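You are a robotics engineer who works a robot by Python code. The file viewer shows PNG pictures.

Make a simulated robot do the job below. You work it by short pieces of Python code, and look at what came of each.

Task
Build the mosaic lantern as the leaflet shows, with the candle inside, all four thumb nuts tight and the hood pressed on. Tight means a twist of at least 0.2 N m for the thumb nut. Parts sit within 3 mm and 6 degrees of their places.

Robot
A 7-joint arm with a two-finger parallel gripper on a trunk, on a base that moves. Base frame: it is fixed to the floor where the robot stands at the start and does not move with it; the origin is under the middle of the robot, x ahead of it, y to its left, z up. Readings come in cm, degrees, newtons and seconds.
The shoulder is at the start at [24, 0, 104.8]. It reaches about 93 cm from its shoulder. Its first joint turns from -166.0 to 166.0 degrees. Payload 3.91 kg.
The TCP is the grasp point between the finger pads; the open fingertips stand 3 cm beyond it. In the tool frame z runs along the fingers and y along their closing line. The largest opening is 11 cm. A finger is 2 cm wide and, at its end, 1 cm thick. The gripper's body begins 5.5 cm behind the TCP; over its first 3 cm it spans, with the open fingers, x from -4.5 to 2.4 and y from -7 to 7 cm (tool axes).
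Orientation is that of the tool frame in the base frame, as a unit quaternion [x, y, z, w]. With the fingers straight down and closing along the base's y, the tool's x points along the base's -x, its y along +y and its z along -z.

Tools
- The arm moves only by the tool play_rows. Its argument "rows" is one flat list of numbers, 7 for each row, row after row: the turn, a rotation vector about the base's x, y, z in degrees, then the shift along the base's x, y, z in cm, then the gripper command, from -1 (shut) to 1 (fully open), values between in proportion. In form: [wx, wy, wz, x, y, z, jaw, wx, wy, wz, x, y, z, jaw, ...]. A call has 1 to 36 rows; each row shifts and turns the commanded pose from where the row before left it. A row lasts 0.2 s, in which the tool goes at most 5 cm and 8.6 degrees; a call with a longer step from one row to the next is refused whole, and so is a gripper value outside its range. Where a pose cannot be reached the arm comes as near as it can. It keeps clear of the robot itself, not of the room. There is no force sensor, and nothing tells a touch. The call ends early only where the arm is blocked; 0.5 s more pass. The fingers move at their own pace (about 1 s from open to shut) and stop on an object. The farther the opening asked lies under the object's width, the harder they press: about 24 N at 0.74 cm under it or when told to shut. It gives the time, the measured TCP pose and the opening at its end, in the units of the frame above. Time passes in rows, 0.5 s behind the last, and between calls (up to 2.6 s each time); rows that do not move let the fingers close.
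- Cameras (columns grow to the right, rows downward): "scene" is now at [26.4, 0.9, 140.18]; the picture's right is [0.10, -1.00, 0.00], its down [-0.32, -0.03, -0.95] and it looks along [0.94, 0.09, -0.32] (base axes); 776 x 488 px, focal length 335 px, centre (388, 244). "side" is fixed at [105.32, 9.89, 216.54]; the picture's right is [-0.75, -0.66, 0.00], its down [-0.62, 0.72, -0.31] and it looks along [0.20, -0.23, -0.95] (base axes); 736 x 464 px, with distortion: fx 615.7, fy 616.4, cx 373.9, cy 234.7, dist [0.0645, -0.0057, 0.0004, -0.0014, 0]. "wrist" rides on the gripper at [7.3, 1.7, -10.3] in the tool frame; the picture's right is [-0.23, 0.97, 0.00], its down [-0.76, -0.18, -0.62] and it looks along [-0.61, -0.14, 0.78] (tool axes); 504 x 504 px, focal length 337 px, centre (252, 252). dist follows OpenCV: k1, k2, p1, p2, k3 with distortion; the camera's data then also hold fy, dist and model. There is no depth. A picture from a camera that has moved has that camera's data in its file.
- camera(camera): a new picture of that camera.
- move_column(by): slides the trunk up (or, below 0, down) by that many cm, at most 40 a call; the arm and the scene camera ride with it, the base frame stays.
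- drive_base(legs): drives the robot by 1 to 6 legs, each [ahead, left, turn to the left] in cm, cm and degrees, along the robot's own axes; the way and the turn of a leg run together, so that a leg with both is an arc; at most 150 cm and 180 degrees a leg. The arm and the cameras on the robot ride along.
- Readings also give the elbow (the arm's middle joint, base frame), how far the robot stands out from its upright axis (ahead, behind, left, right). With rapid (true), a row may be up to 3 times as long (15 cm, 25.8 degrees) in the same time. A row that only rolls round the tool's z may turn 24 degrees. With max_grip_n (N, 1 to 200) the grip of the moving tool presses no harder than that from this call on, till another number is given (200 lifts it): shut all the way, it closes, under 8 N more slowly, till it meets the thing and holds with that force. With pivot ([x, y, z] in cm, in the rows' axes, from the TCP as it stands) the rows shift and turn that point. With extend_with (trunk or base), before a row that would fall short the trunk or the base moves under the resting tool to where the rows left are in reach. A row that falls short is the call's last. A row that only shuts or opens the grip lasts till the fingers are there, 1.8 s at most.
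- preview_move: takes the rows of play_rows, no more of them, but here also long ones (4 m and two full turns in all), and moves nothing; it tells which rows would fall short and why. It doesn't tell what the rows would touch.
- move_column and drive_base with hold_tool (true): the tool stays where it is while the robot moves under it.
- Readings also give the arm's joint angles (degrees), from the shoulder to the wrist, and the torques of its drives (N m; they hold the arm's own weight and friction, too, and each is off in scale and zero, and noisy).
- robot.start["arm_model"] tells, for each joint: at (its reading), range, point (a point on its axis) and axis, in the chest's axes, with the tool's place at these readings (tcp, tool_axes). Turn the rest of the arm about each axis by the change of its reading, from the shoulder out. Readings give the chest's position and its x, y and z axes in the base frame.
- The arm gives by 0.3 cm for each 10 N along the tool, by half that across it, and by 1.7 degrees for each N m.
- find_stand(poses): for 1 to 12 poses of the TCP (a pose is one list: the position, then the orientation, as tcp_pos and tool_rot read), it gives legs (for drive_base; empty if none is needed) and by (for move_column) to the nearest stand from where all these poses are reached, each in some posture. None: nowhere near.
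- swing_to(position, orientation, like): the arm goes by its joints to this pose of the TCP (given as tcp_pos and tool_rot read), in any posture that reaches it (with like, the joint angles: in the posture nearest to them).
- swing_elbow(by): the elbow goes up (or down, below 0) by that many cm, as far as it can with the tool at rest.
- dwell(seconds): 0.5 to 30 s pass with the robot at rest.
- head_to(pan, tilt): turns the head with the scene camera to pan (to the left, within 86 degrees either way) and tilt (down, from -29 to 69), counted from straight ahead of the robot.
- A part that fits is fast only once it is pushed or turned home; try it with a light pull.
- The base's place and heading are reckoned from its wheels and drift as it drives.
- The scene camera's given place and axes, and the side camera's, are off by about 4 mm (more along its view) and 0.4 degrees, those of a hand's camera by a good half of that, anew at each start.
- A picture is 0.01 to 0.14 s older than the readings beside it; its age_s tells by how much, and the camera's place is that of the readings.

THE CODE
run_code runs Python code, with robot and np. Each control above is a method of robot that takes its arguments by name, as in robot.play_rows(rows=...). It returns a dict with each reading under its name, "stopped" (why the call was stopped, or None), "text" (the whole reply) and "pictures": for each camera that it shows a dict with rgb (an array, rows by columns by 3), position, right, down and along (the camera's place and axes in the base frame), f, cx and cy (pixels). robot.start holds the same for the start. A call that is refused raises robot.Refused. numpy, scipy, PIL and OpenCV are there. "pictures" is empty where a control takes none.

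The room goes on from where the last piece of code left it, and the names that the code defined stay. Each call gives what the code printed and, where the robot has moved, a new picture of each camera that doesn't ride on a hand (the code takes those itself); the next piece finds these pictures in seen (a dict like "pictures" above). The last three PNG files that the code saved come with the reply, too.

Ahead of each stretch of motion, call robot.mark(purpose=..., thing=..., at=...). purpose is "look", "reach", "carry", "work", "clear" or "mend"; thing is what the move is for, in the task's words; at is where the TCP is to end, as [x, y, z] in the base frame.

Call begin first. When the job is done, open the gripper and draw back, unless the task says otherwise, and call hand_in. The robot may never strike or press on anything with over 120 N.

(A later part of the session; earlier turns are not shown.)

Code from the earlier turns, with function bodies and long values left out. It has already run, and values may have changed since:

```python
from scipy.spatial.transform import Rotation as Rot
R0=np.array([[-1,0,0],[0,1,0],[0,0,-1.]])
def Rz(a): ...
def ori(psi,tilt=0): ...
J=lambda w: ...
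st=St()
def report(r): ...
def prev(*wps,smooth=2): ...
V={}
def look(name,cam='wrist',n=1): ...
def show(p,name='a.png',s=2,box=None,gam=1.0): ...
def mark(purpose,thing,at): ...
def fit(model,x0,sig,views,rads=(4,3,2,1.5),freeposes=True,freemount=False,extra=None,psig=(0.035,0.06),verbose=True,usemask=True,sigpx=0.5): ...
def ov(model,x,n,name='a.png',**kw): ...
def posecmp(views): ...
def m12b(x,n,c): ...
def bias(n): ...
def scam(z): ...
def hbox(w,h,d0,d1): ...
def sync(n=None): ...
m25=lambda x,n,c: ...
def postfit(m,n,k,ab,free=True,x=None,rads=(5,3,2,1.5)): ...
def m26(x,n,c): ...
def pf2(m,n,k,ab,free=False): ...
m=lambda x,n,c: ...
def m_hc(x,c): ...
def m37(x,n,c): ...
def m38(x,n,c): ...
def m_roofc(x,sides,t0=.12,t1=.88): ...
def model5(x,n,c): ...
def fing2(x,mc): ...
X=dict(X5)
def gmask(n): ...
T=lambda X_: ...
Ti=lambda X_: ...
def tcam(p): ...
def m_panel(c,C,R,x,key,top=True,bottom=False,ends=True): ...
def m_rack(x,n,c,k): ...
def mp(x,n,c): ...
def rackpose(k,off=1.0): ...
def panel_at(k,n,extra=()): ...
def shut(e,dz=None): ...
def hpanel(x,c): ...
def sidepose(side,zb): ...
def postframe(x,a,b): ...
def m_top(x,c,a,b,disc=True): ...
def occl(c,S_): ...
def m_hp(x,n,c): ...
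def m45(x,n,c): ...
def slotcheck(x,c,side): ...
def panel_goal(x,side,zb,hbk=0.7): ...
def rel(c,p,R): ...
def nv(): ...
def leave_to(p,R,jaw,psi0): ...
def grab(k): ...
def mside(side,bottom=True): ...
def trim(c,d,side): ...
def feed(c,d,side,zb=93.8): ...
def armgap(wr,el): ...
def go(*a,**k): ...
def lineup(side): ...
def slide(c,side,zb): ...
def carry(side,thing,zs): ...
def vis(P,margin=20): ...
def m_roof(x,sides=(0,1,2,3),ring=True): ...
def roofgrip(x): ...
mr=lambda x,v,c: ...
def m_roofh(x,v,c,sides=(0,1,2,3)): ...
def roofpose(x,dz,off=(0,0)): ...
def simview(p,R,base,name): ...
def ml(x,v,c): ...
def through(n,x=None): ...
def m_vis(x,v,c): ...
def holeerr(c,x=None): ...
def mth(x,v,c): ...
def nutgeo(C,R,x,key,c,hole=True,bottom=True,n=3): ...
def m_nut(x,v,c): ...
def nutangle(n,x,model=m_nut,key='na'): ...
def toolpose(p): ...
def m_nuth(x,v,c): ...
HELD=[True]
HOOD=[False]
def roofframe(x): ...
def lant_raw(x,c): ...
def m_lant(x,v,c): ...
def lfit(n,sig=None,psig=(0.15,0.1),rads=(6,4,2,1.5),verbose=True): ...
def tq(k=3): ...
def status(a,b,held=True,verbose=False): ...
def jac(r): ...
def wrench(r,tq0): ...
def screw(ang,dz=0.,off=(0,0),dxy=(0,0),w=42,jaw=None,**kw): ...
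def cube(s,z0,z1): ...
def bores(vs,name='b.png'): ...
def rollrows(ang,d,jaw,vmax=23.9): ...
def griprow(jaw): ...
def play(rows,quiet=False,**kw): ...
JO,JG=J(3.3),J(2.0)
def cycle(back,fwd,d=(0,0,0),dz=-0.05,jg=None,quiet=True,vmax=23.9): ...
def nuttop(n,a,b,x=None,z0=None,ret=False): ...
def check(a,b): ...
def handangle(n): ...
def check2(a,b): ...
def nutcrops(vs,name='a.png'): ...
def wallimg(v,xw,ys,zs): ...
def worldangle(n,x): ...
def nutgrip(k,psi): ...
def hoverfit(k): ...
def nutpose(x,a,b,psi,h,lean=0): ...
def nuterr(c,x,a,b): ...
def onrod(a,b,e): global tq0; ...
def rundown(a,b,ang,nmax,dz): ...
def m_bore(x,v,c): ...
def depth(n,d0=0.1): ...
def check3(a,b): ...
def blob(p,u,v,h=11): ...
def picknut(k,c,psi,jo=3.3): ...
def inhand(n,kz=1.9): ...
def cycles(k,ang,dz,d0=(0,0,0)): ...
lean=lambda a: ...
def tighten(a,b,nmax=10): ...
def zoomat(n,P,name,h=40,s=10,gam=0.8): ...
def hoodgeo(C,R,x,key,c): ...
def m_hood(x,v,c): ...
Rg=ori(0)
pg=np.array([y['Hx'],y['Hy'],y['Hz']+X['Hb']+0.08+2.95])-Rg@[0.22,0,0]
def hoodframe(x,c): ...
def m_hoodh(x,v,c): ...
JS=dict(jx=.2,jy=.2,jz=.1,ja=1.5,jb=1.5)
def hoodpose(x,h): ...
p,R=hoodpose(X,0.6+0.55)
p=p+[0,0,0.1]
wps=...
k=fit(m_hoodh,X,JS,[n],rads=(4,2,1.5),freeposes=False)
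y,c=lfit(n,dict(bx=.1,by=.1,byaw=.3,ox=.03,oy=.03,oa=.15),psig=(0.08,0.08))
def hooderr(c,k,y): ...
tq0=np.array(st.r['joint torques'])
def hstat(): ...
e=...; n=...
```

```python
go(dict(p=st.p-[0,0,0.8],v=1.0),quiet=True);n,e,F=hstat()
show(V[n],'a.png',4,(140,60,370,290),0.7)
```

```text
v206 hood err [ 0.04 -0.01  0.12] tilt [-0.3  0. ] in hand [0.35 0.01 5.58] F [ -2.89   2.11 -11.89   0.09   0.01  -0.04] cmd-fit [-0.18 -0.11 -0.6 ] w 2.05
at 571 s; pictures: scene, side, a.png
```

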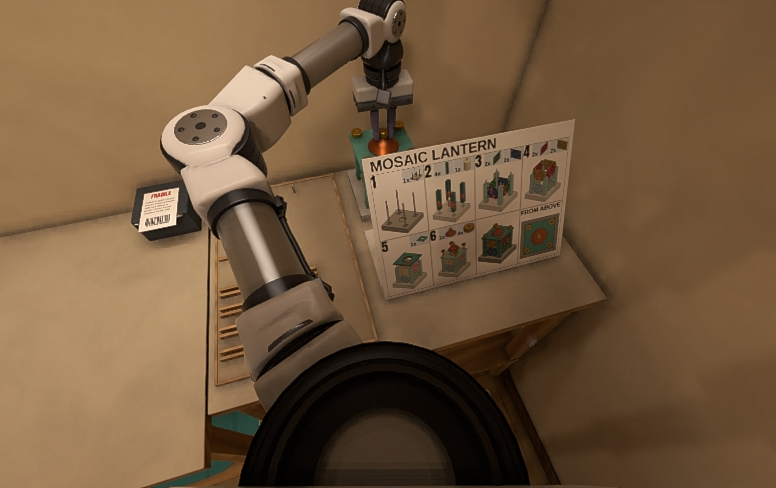

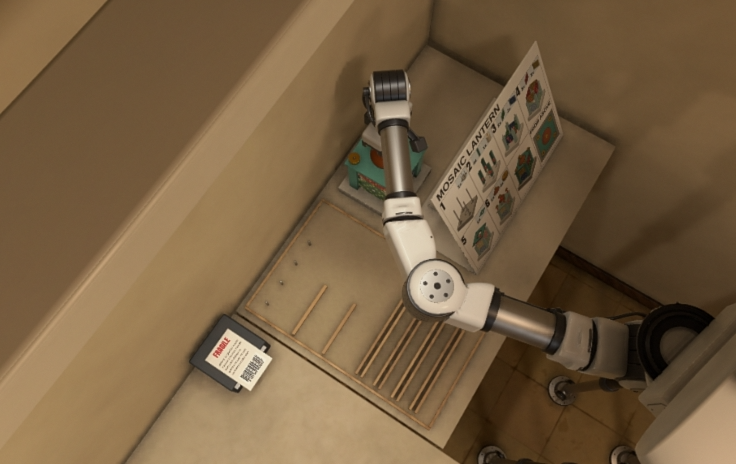

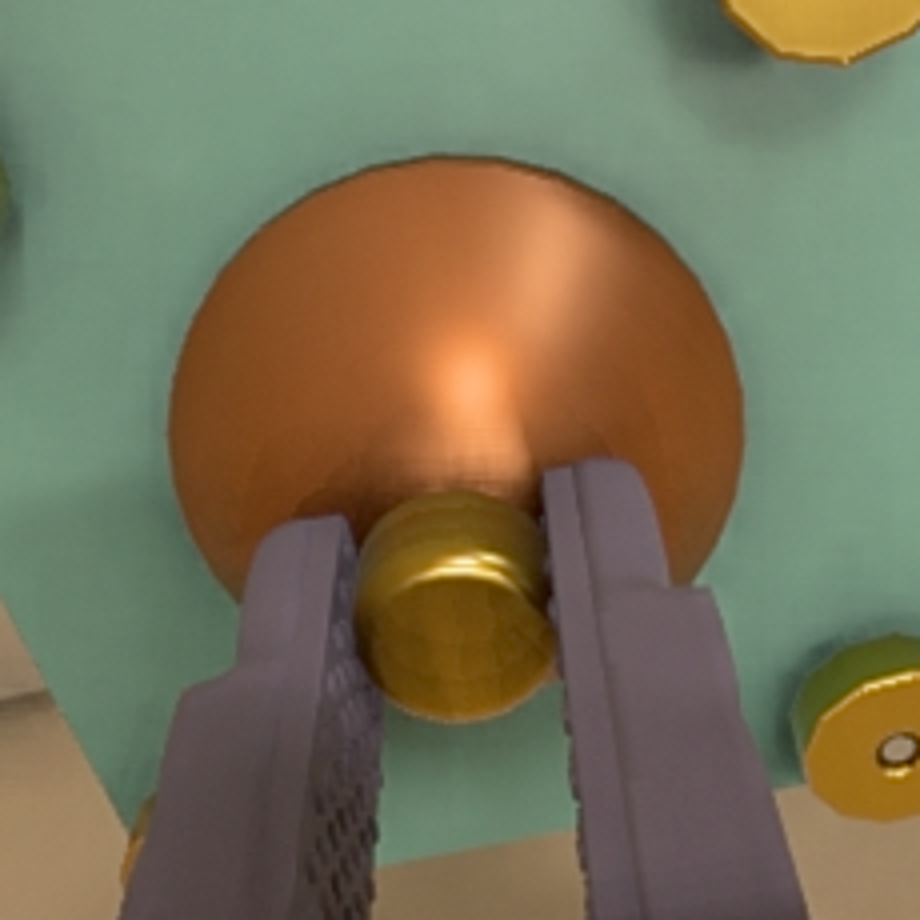

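```python
go(dict(p=st.p+[0.03,-0.02,-0.9],v=1.0),quiet=True);n,e,F=hstat()
show(V[n],'a.png',4,(140,60,370,290),0.7)
```

```text
v207 hood err [ 0.05 -0.01  0.12] tilt [-0.4  0.2] in hand [0.37 0.02 5.57] F [ -2.87   0.03 -29.49   0.07  -0.04   0.03] cmd-fit [-0.13 -0.15 -1.49] w 2.05
at 573 s; pictures: scene, side, a.png
```

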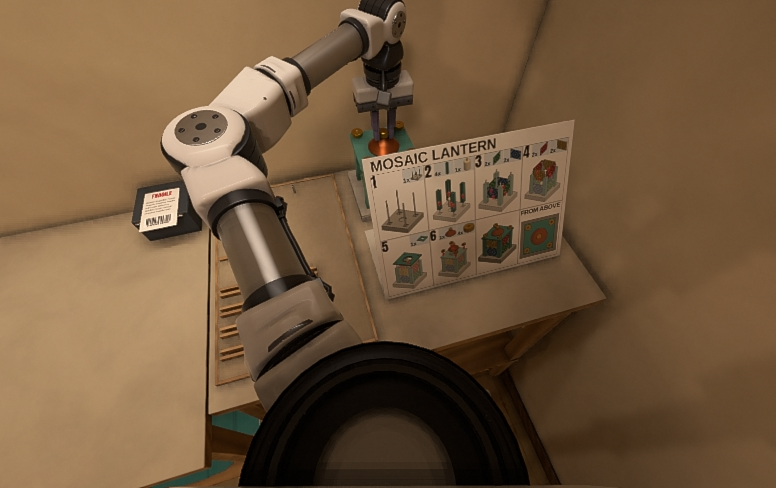

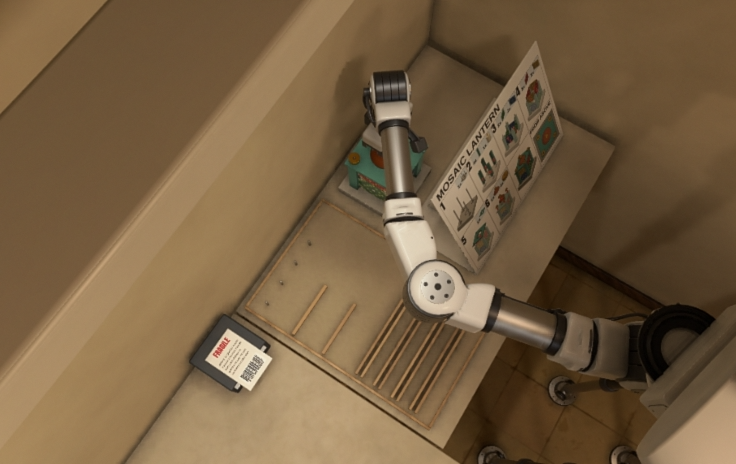

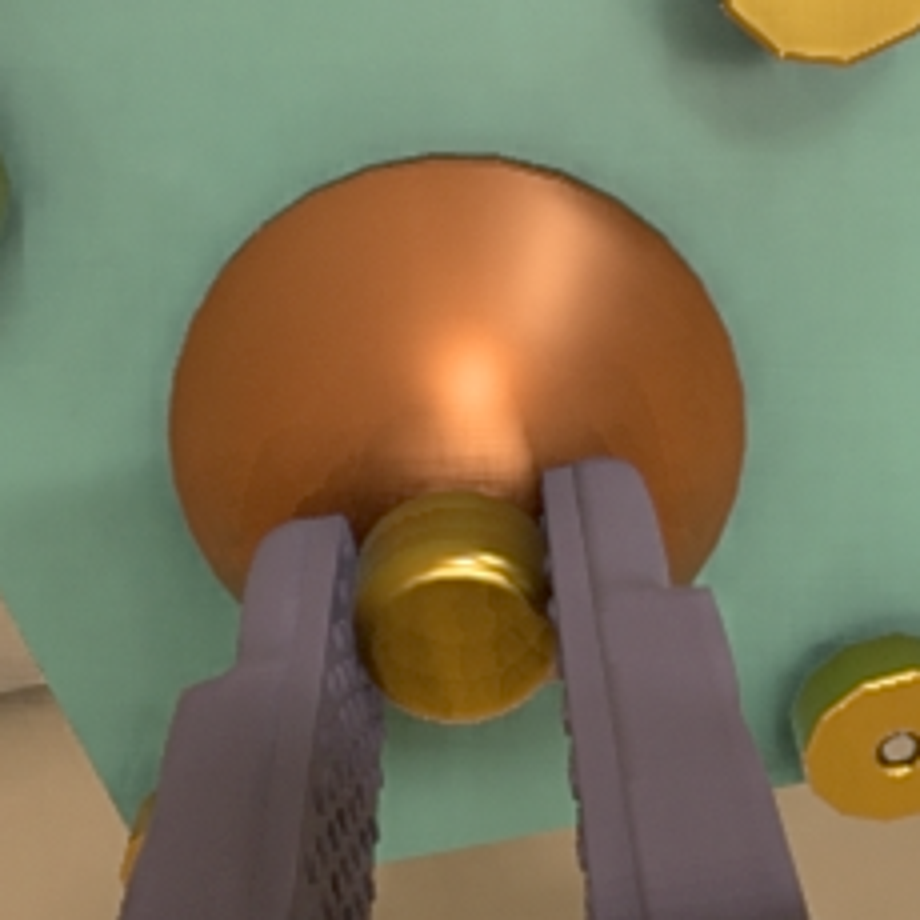

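```python
go(dict(p=st.p+[-0.02,0.02,1.5],v=2.0),dict(p=st.p+[-0.02,0.02,1.84],v=0.8),quiet=True);n,e,F=hstat()
report(st.r);show(V[n],'a.png',2.5,(0,0,504,340),0.7)
```

```text
v208 hood err [ 0.04 -0.01  0.12] tilt [-0.3  0.1] in hand [0.34 0.01 5.57] F [ 0.02 -0.44  6.14  0.12  0.03 -0.04] cmd-fit [-0.18 -0.1   0.35] w 2.05
t 574.2 tcp [133.6  -54.11 101.15] eul [-0.13 -0.12 -0.11] err [ 0.04 -0.   -0.36] [-0.11  0.12 -0.13] w 2.05 stop None
    q [-37.8, 94.4, 88.5, 74.1, 86.1, 92.6, 128.6] tq [-0.52, 22.21, -11.16, -0.37, -0.12, 0.05, -0.13] elb [108.5 -28.2 119.6] chest z 116.87
at 574 s; pictures: scene, side, a.png
```

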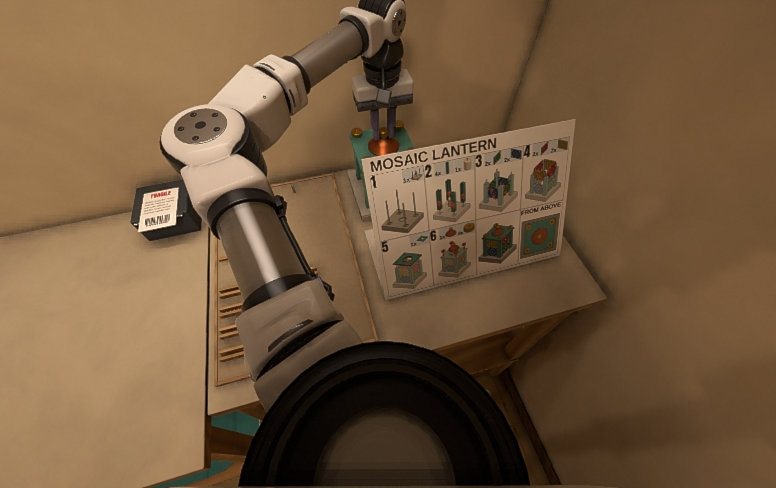

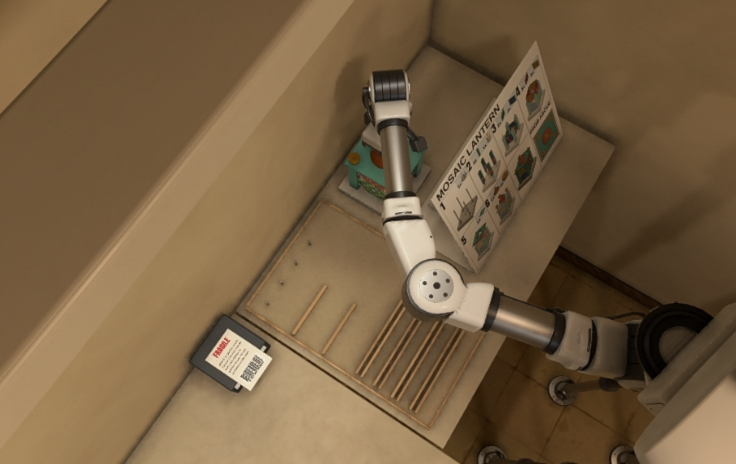

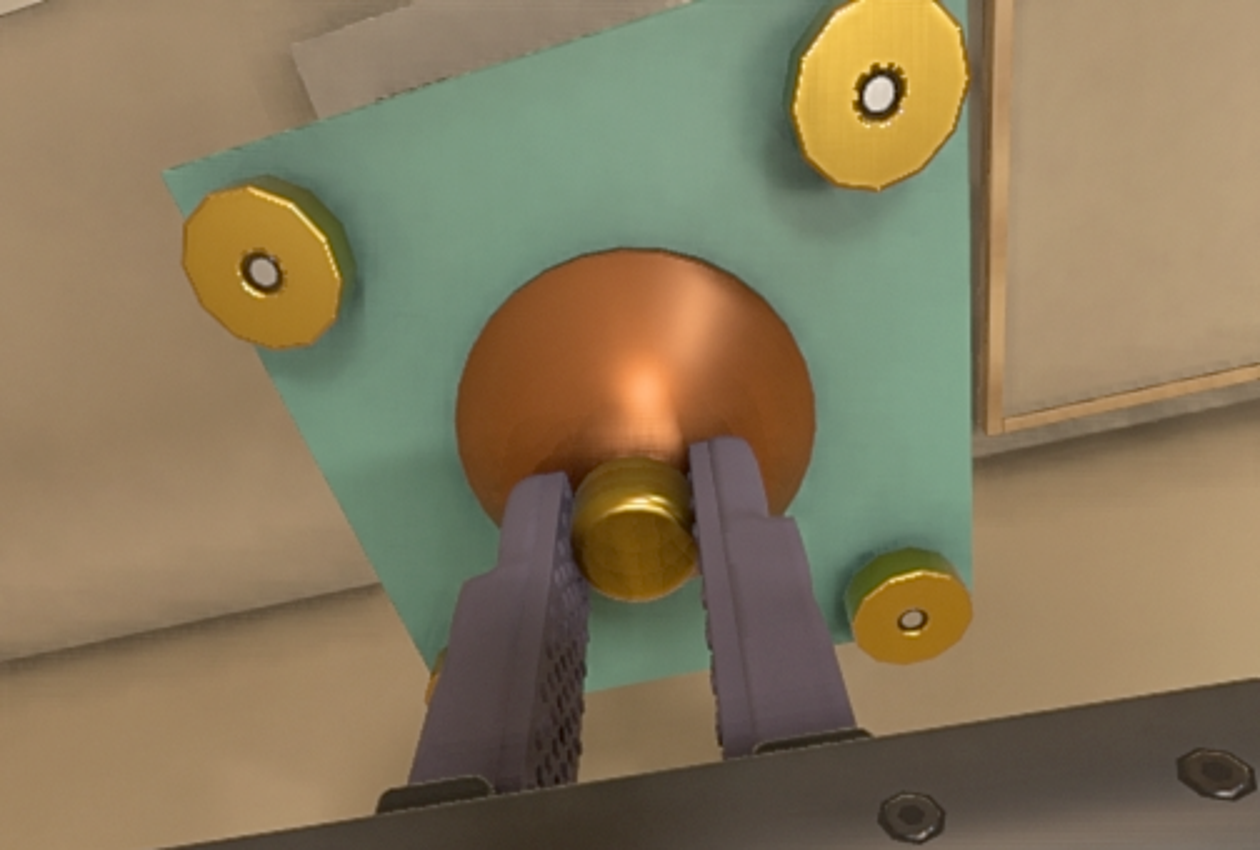

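```python
pe=np.array([124,-38,111.])
mark('clear','hood',pe)
go(dict(p=st.p-[0,0,0.25],v=1.5),dict(jaw=J(4.0),hold=0.4),dict(hold=0.4),dict(p=st.p+[0,0,4.5],v=8),dict(p=[130,-46,109],jaw=J(7),v=16),dict(p=pe,v=16))
HELD[0]=0;HOOD[0]=True
n=nv();show(V[n],'a.png',3,(0,0,504,360),0.7)
sd=look('sdend','side',n=4);show(sd,'b.png',6,(320,100,460,240),0.8)
sc=look('scend','scene',n=4);show(sc,'c.png',3,(180,40,620,400),0.8)
```

```text
t 577.8 tcp [124.16 -37.72 110.86] eul [ 0.21  0.11 -0.12] err [ 0.16  0.28 -0.14] [-0.12 -0.11  0.21] w 6.95 stop None
    q [-67.4, 102.8, 79.6, 99.1, 75.5, 97.7, 130.7] tq [-0.25, 15.66, -9.1, -1.2, -0.24, 0.2, -0.14] elb [ 98.4 -13.1 125.7] chest z 116.89
at 578 s; pictures: scene, side, a.png, b.png, c.png
```

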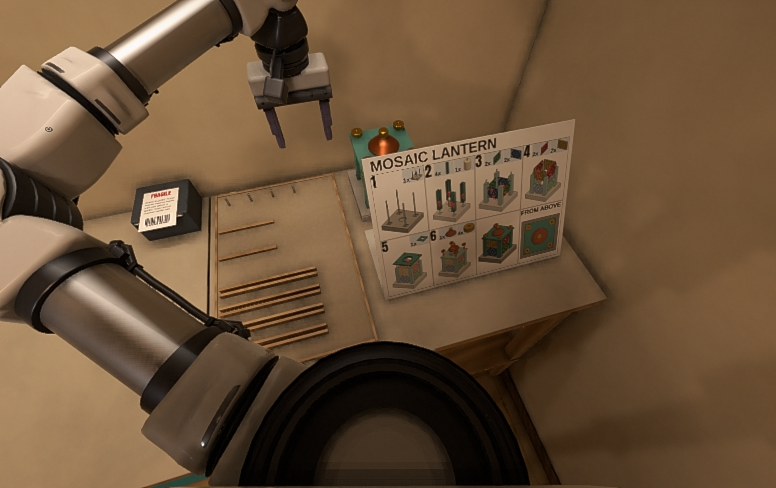

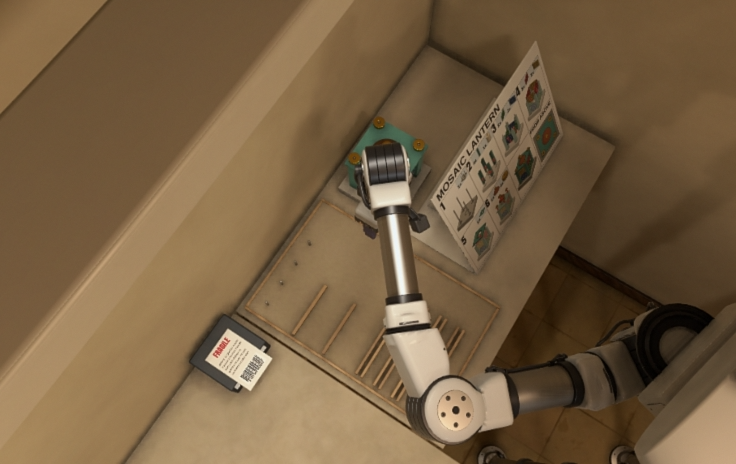

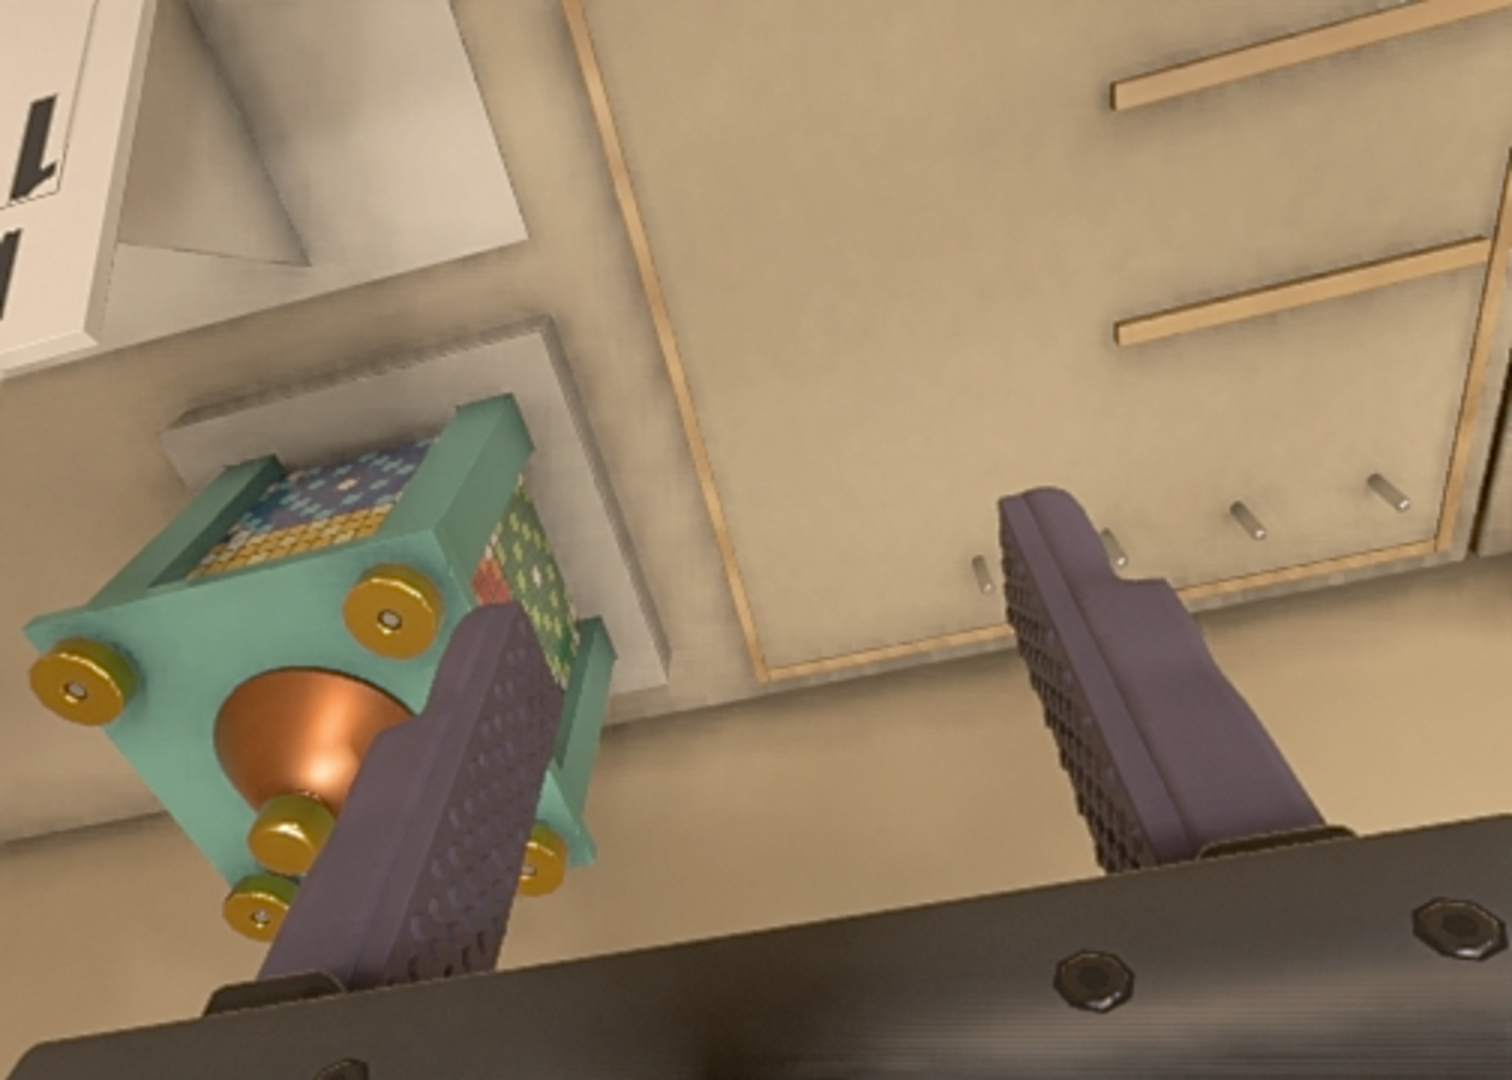

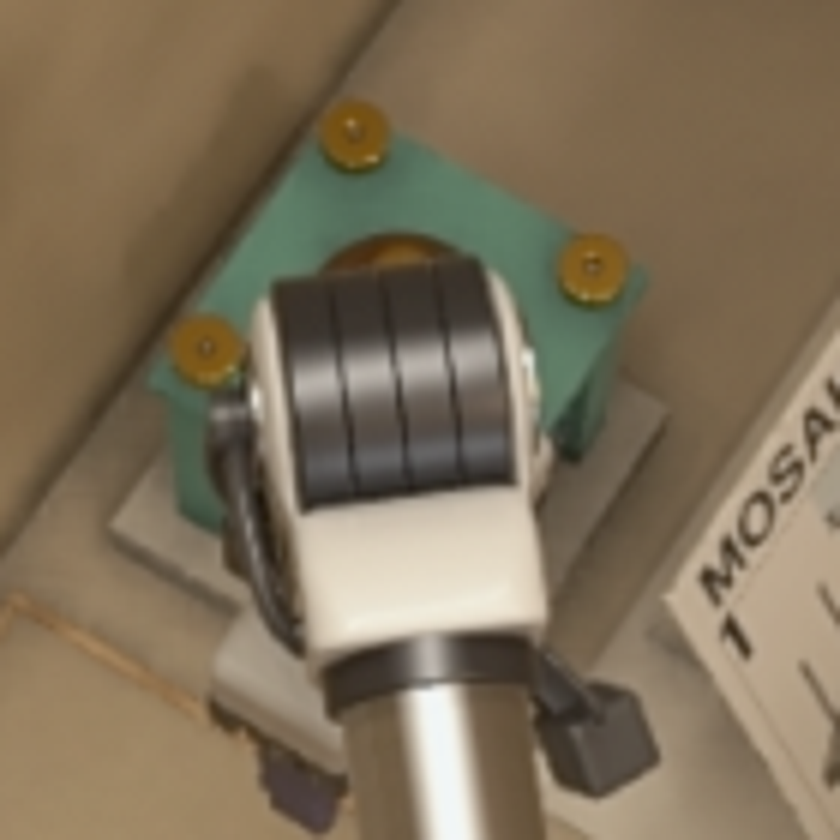

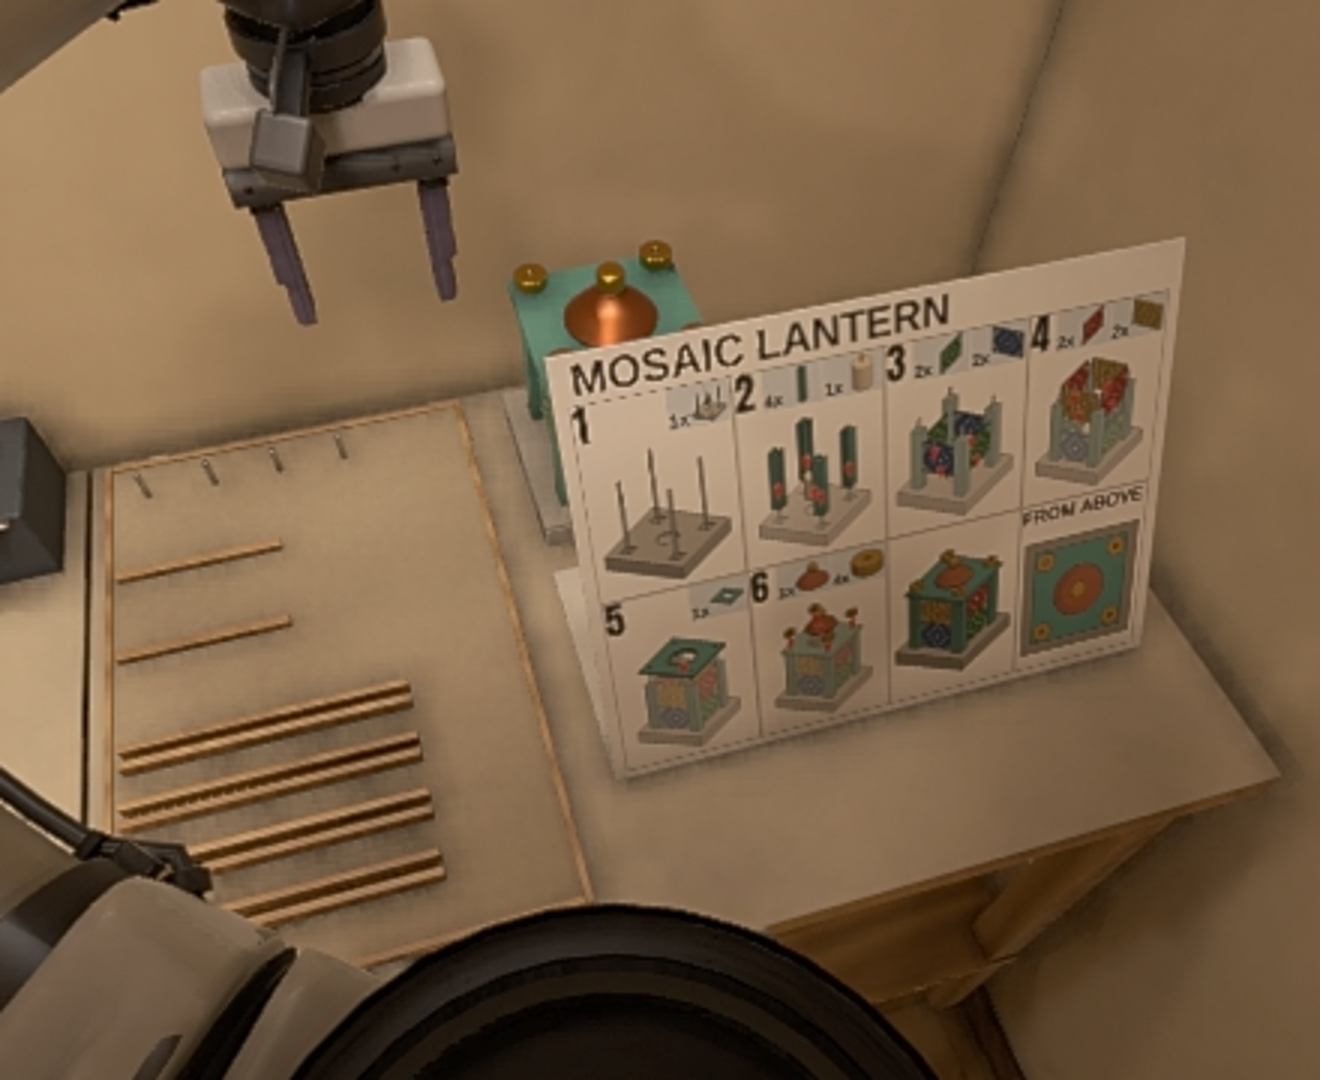

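Request:
hand_in()

```text
Handed in.
```

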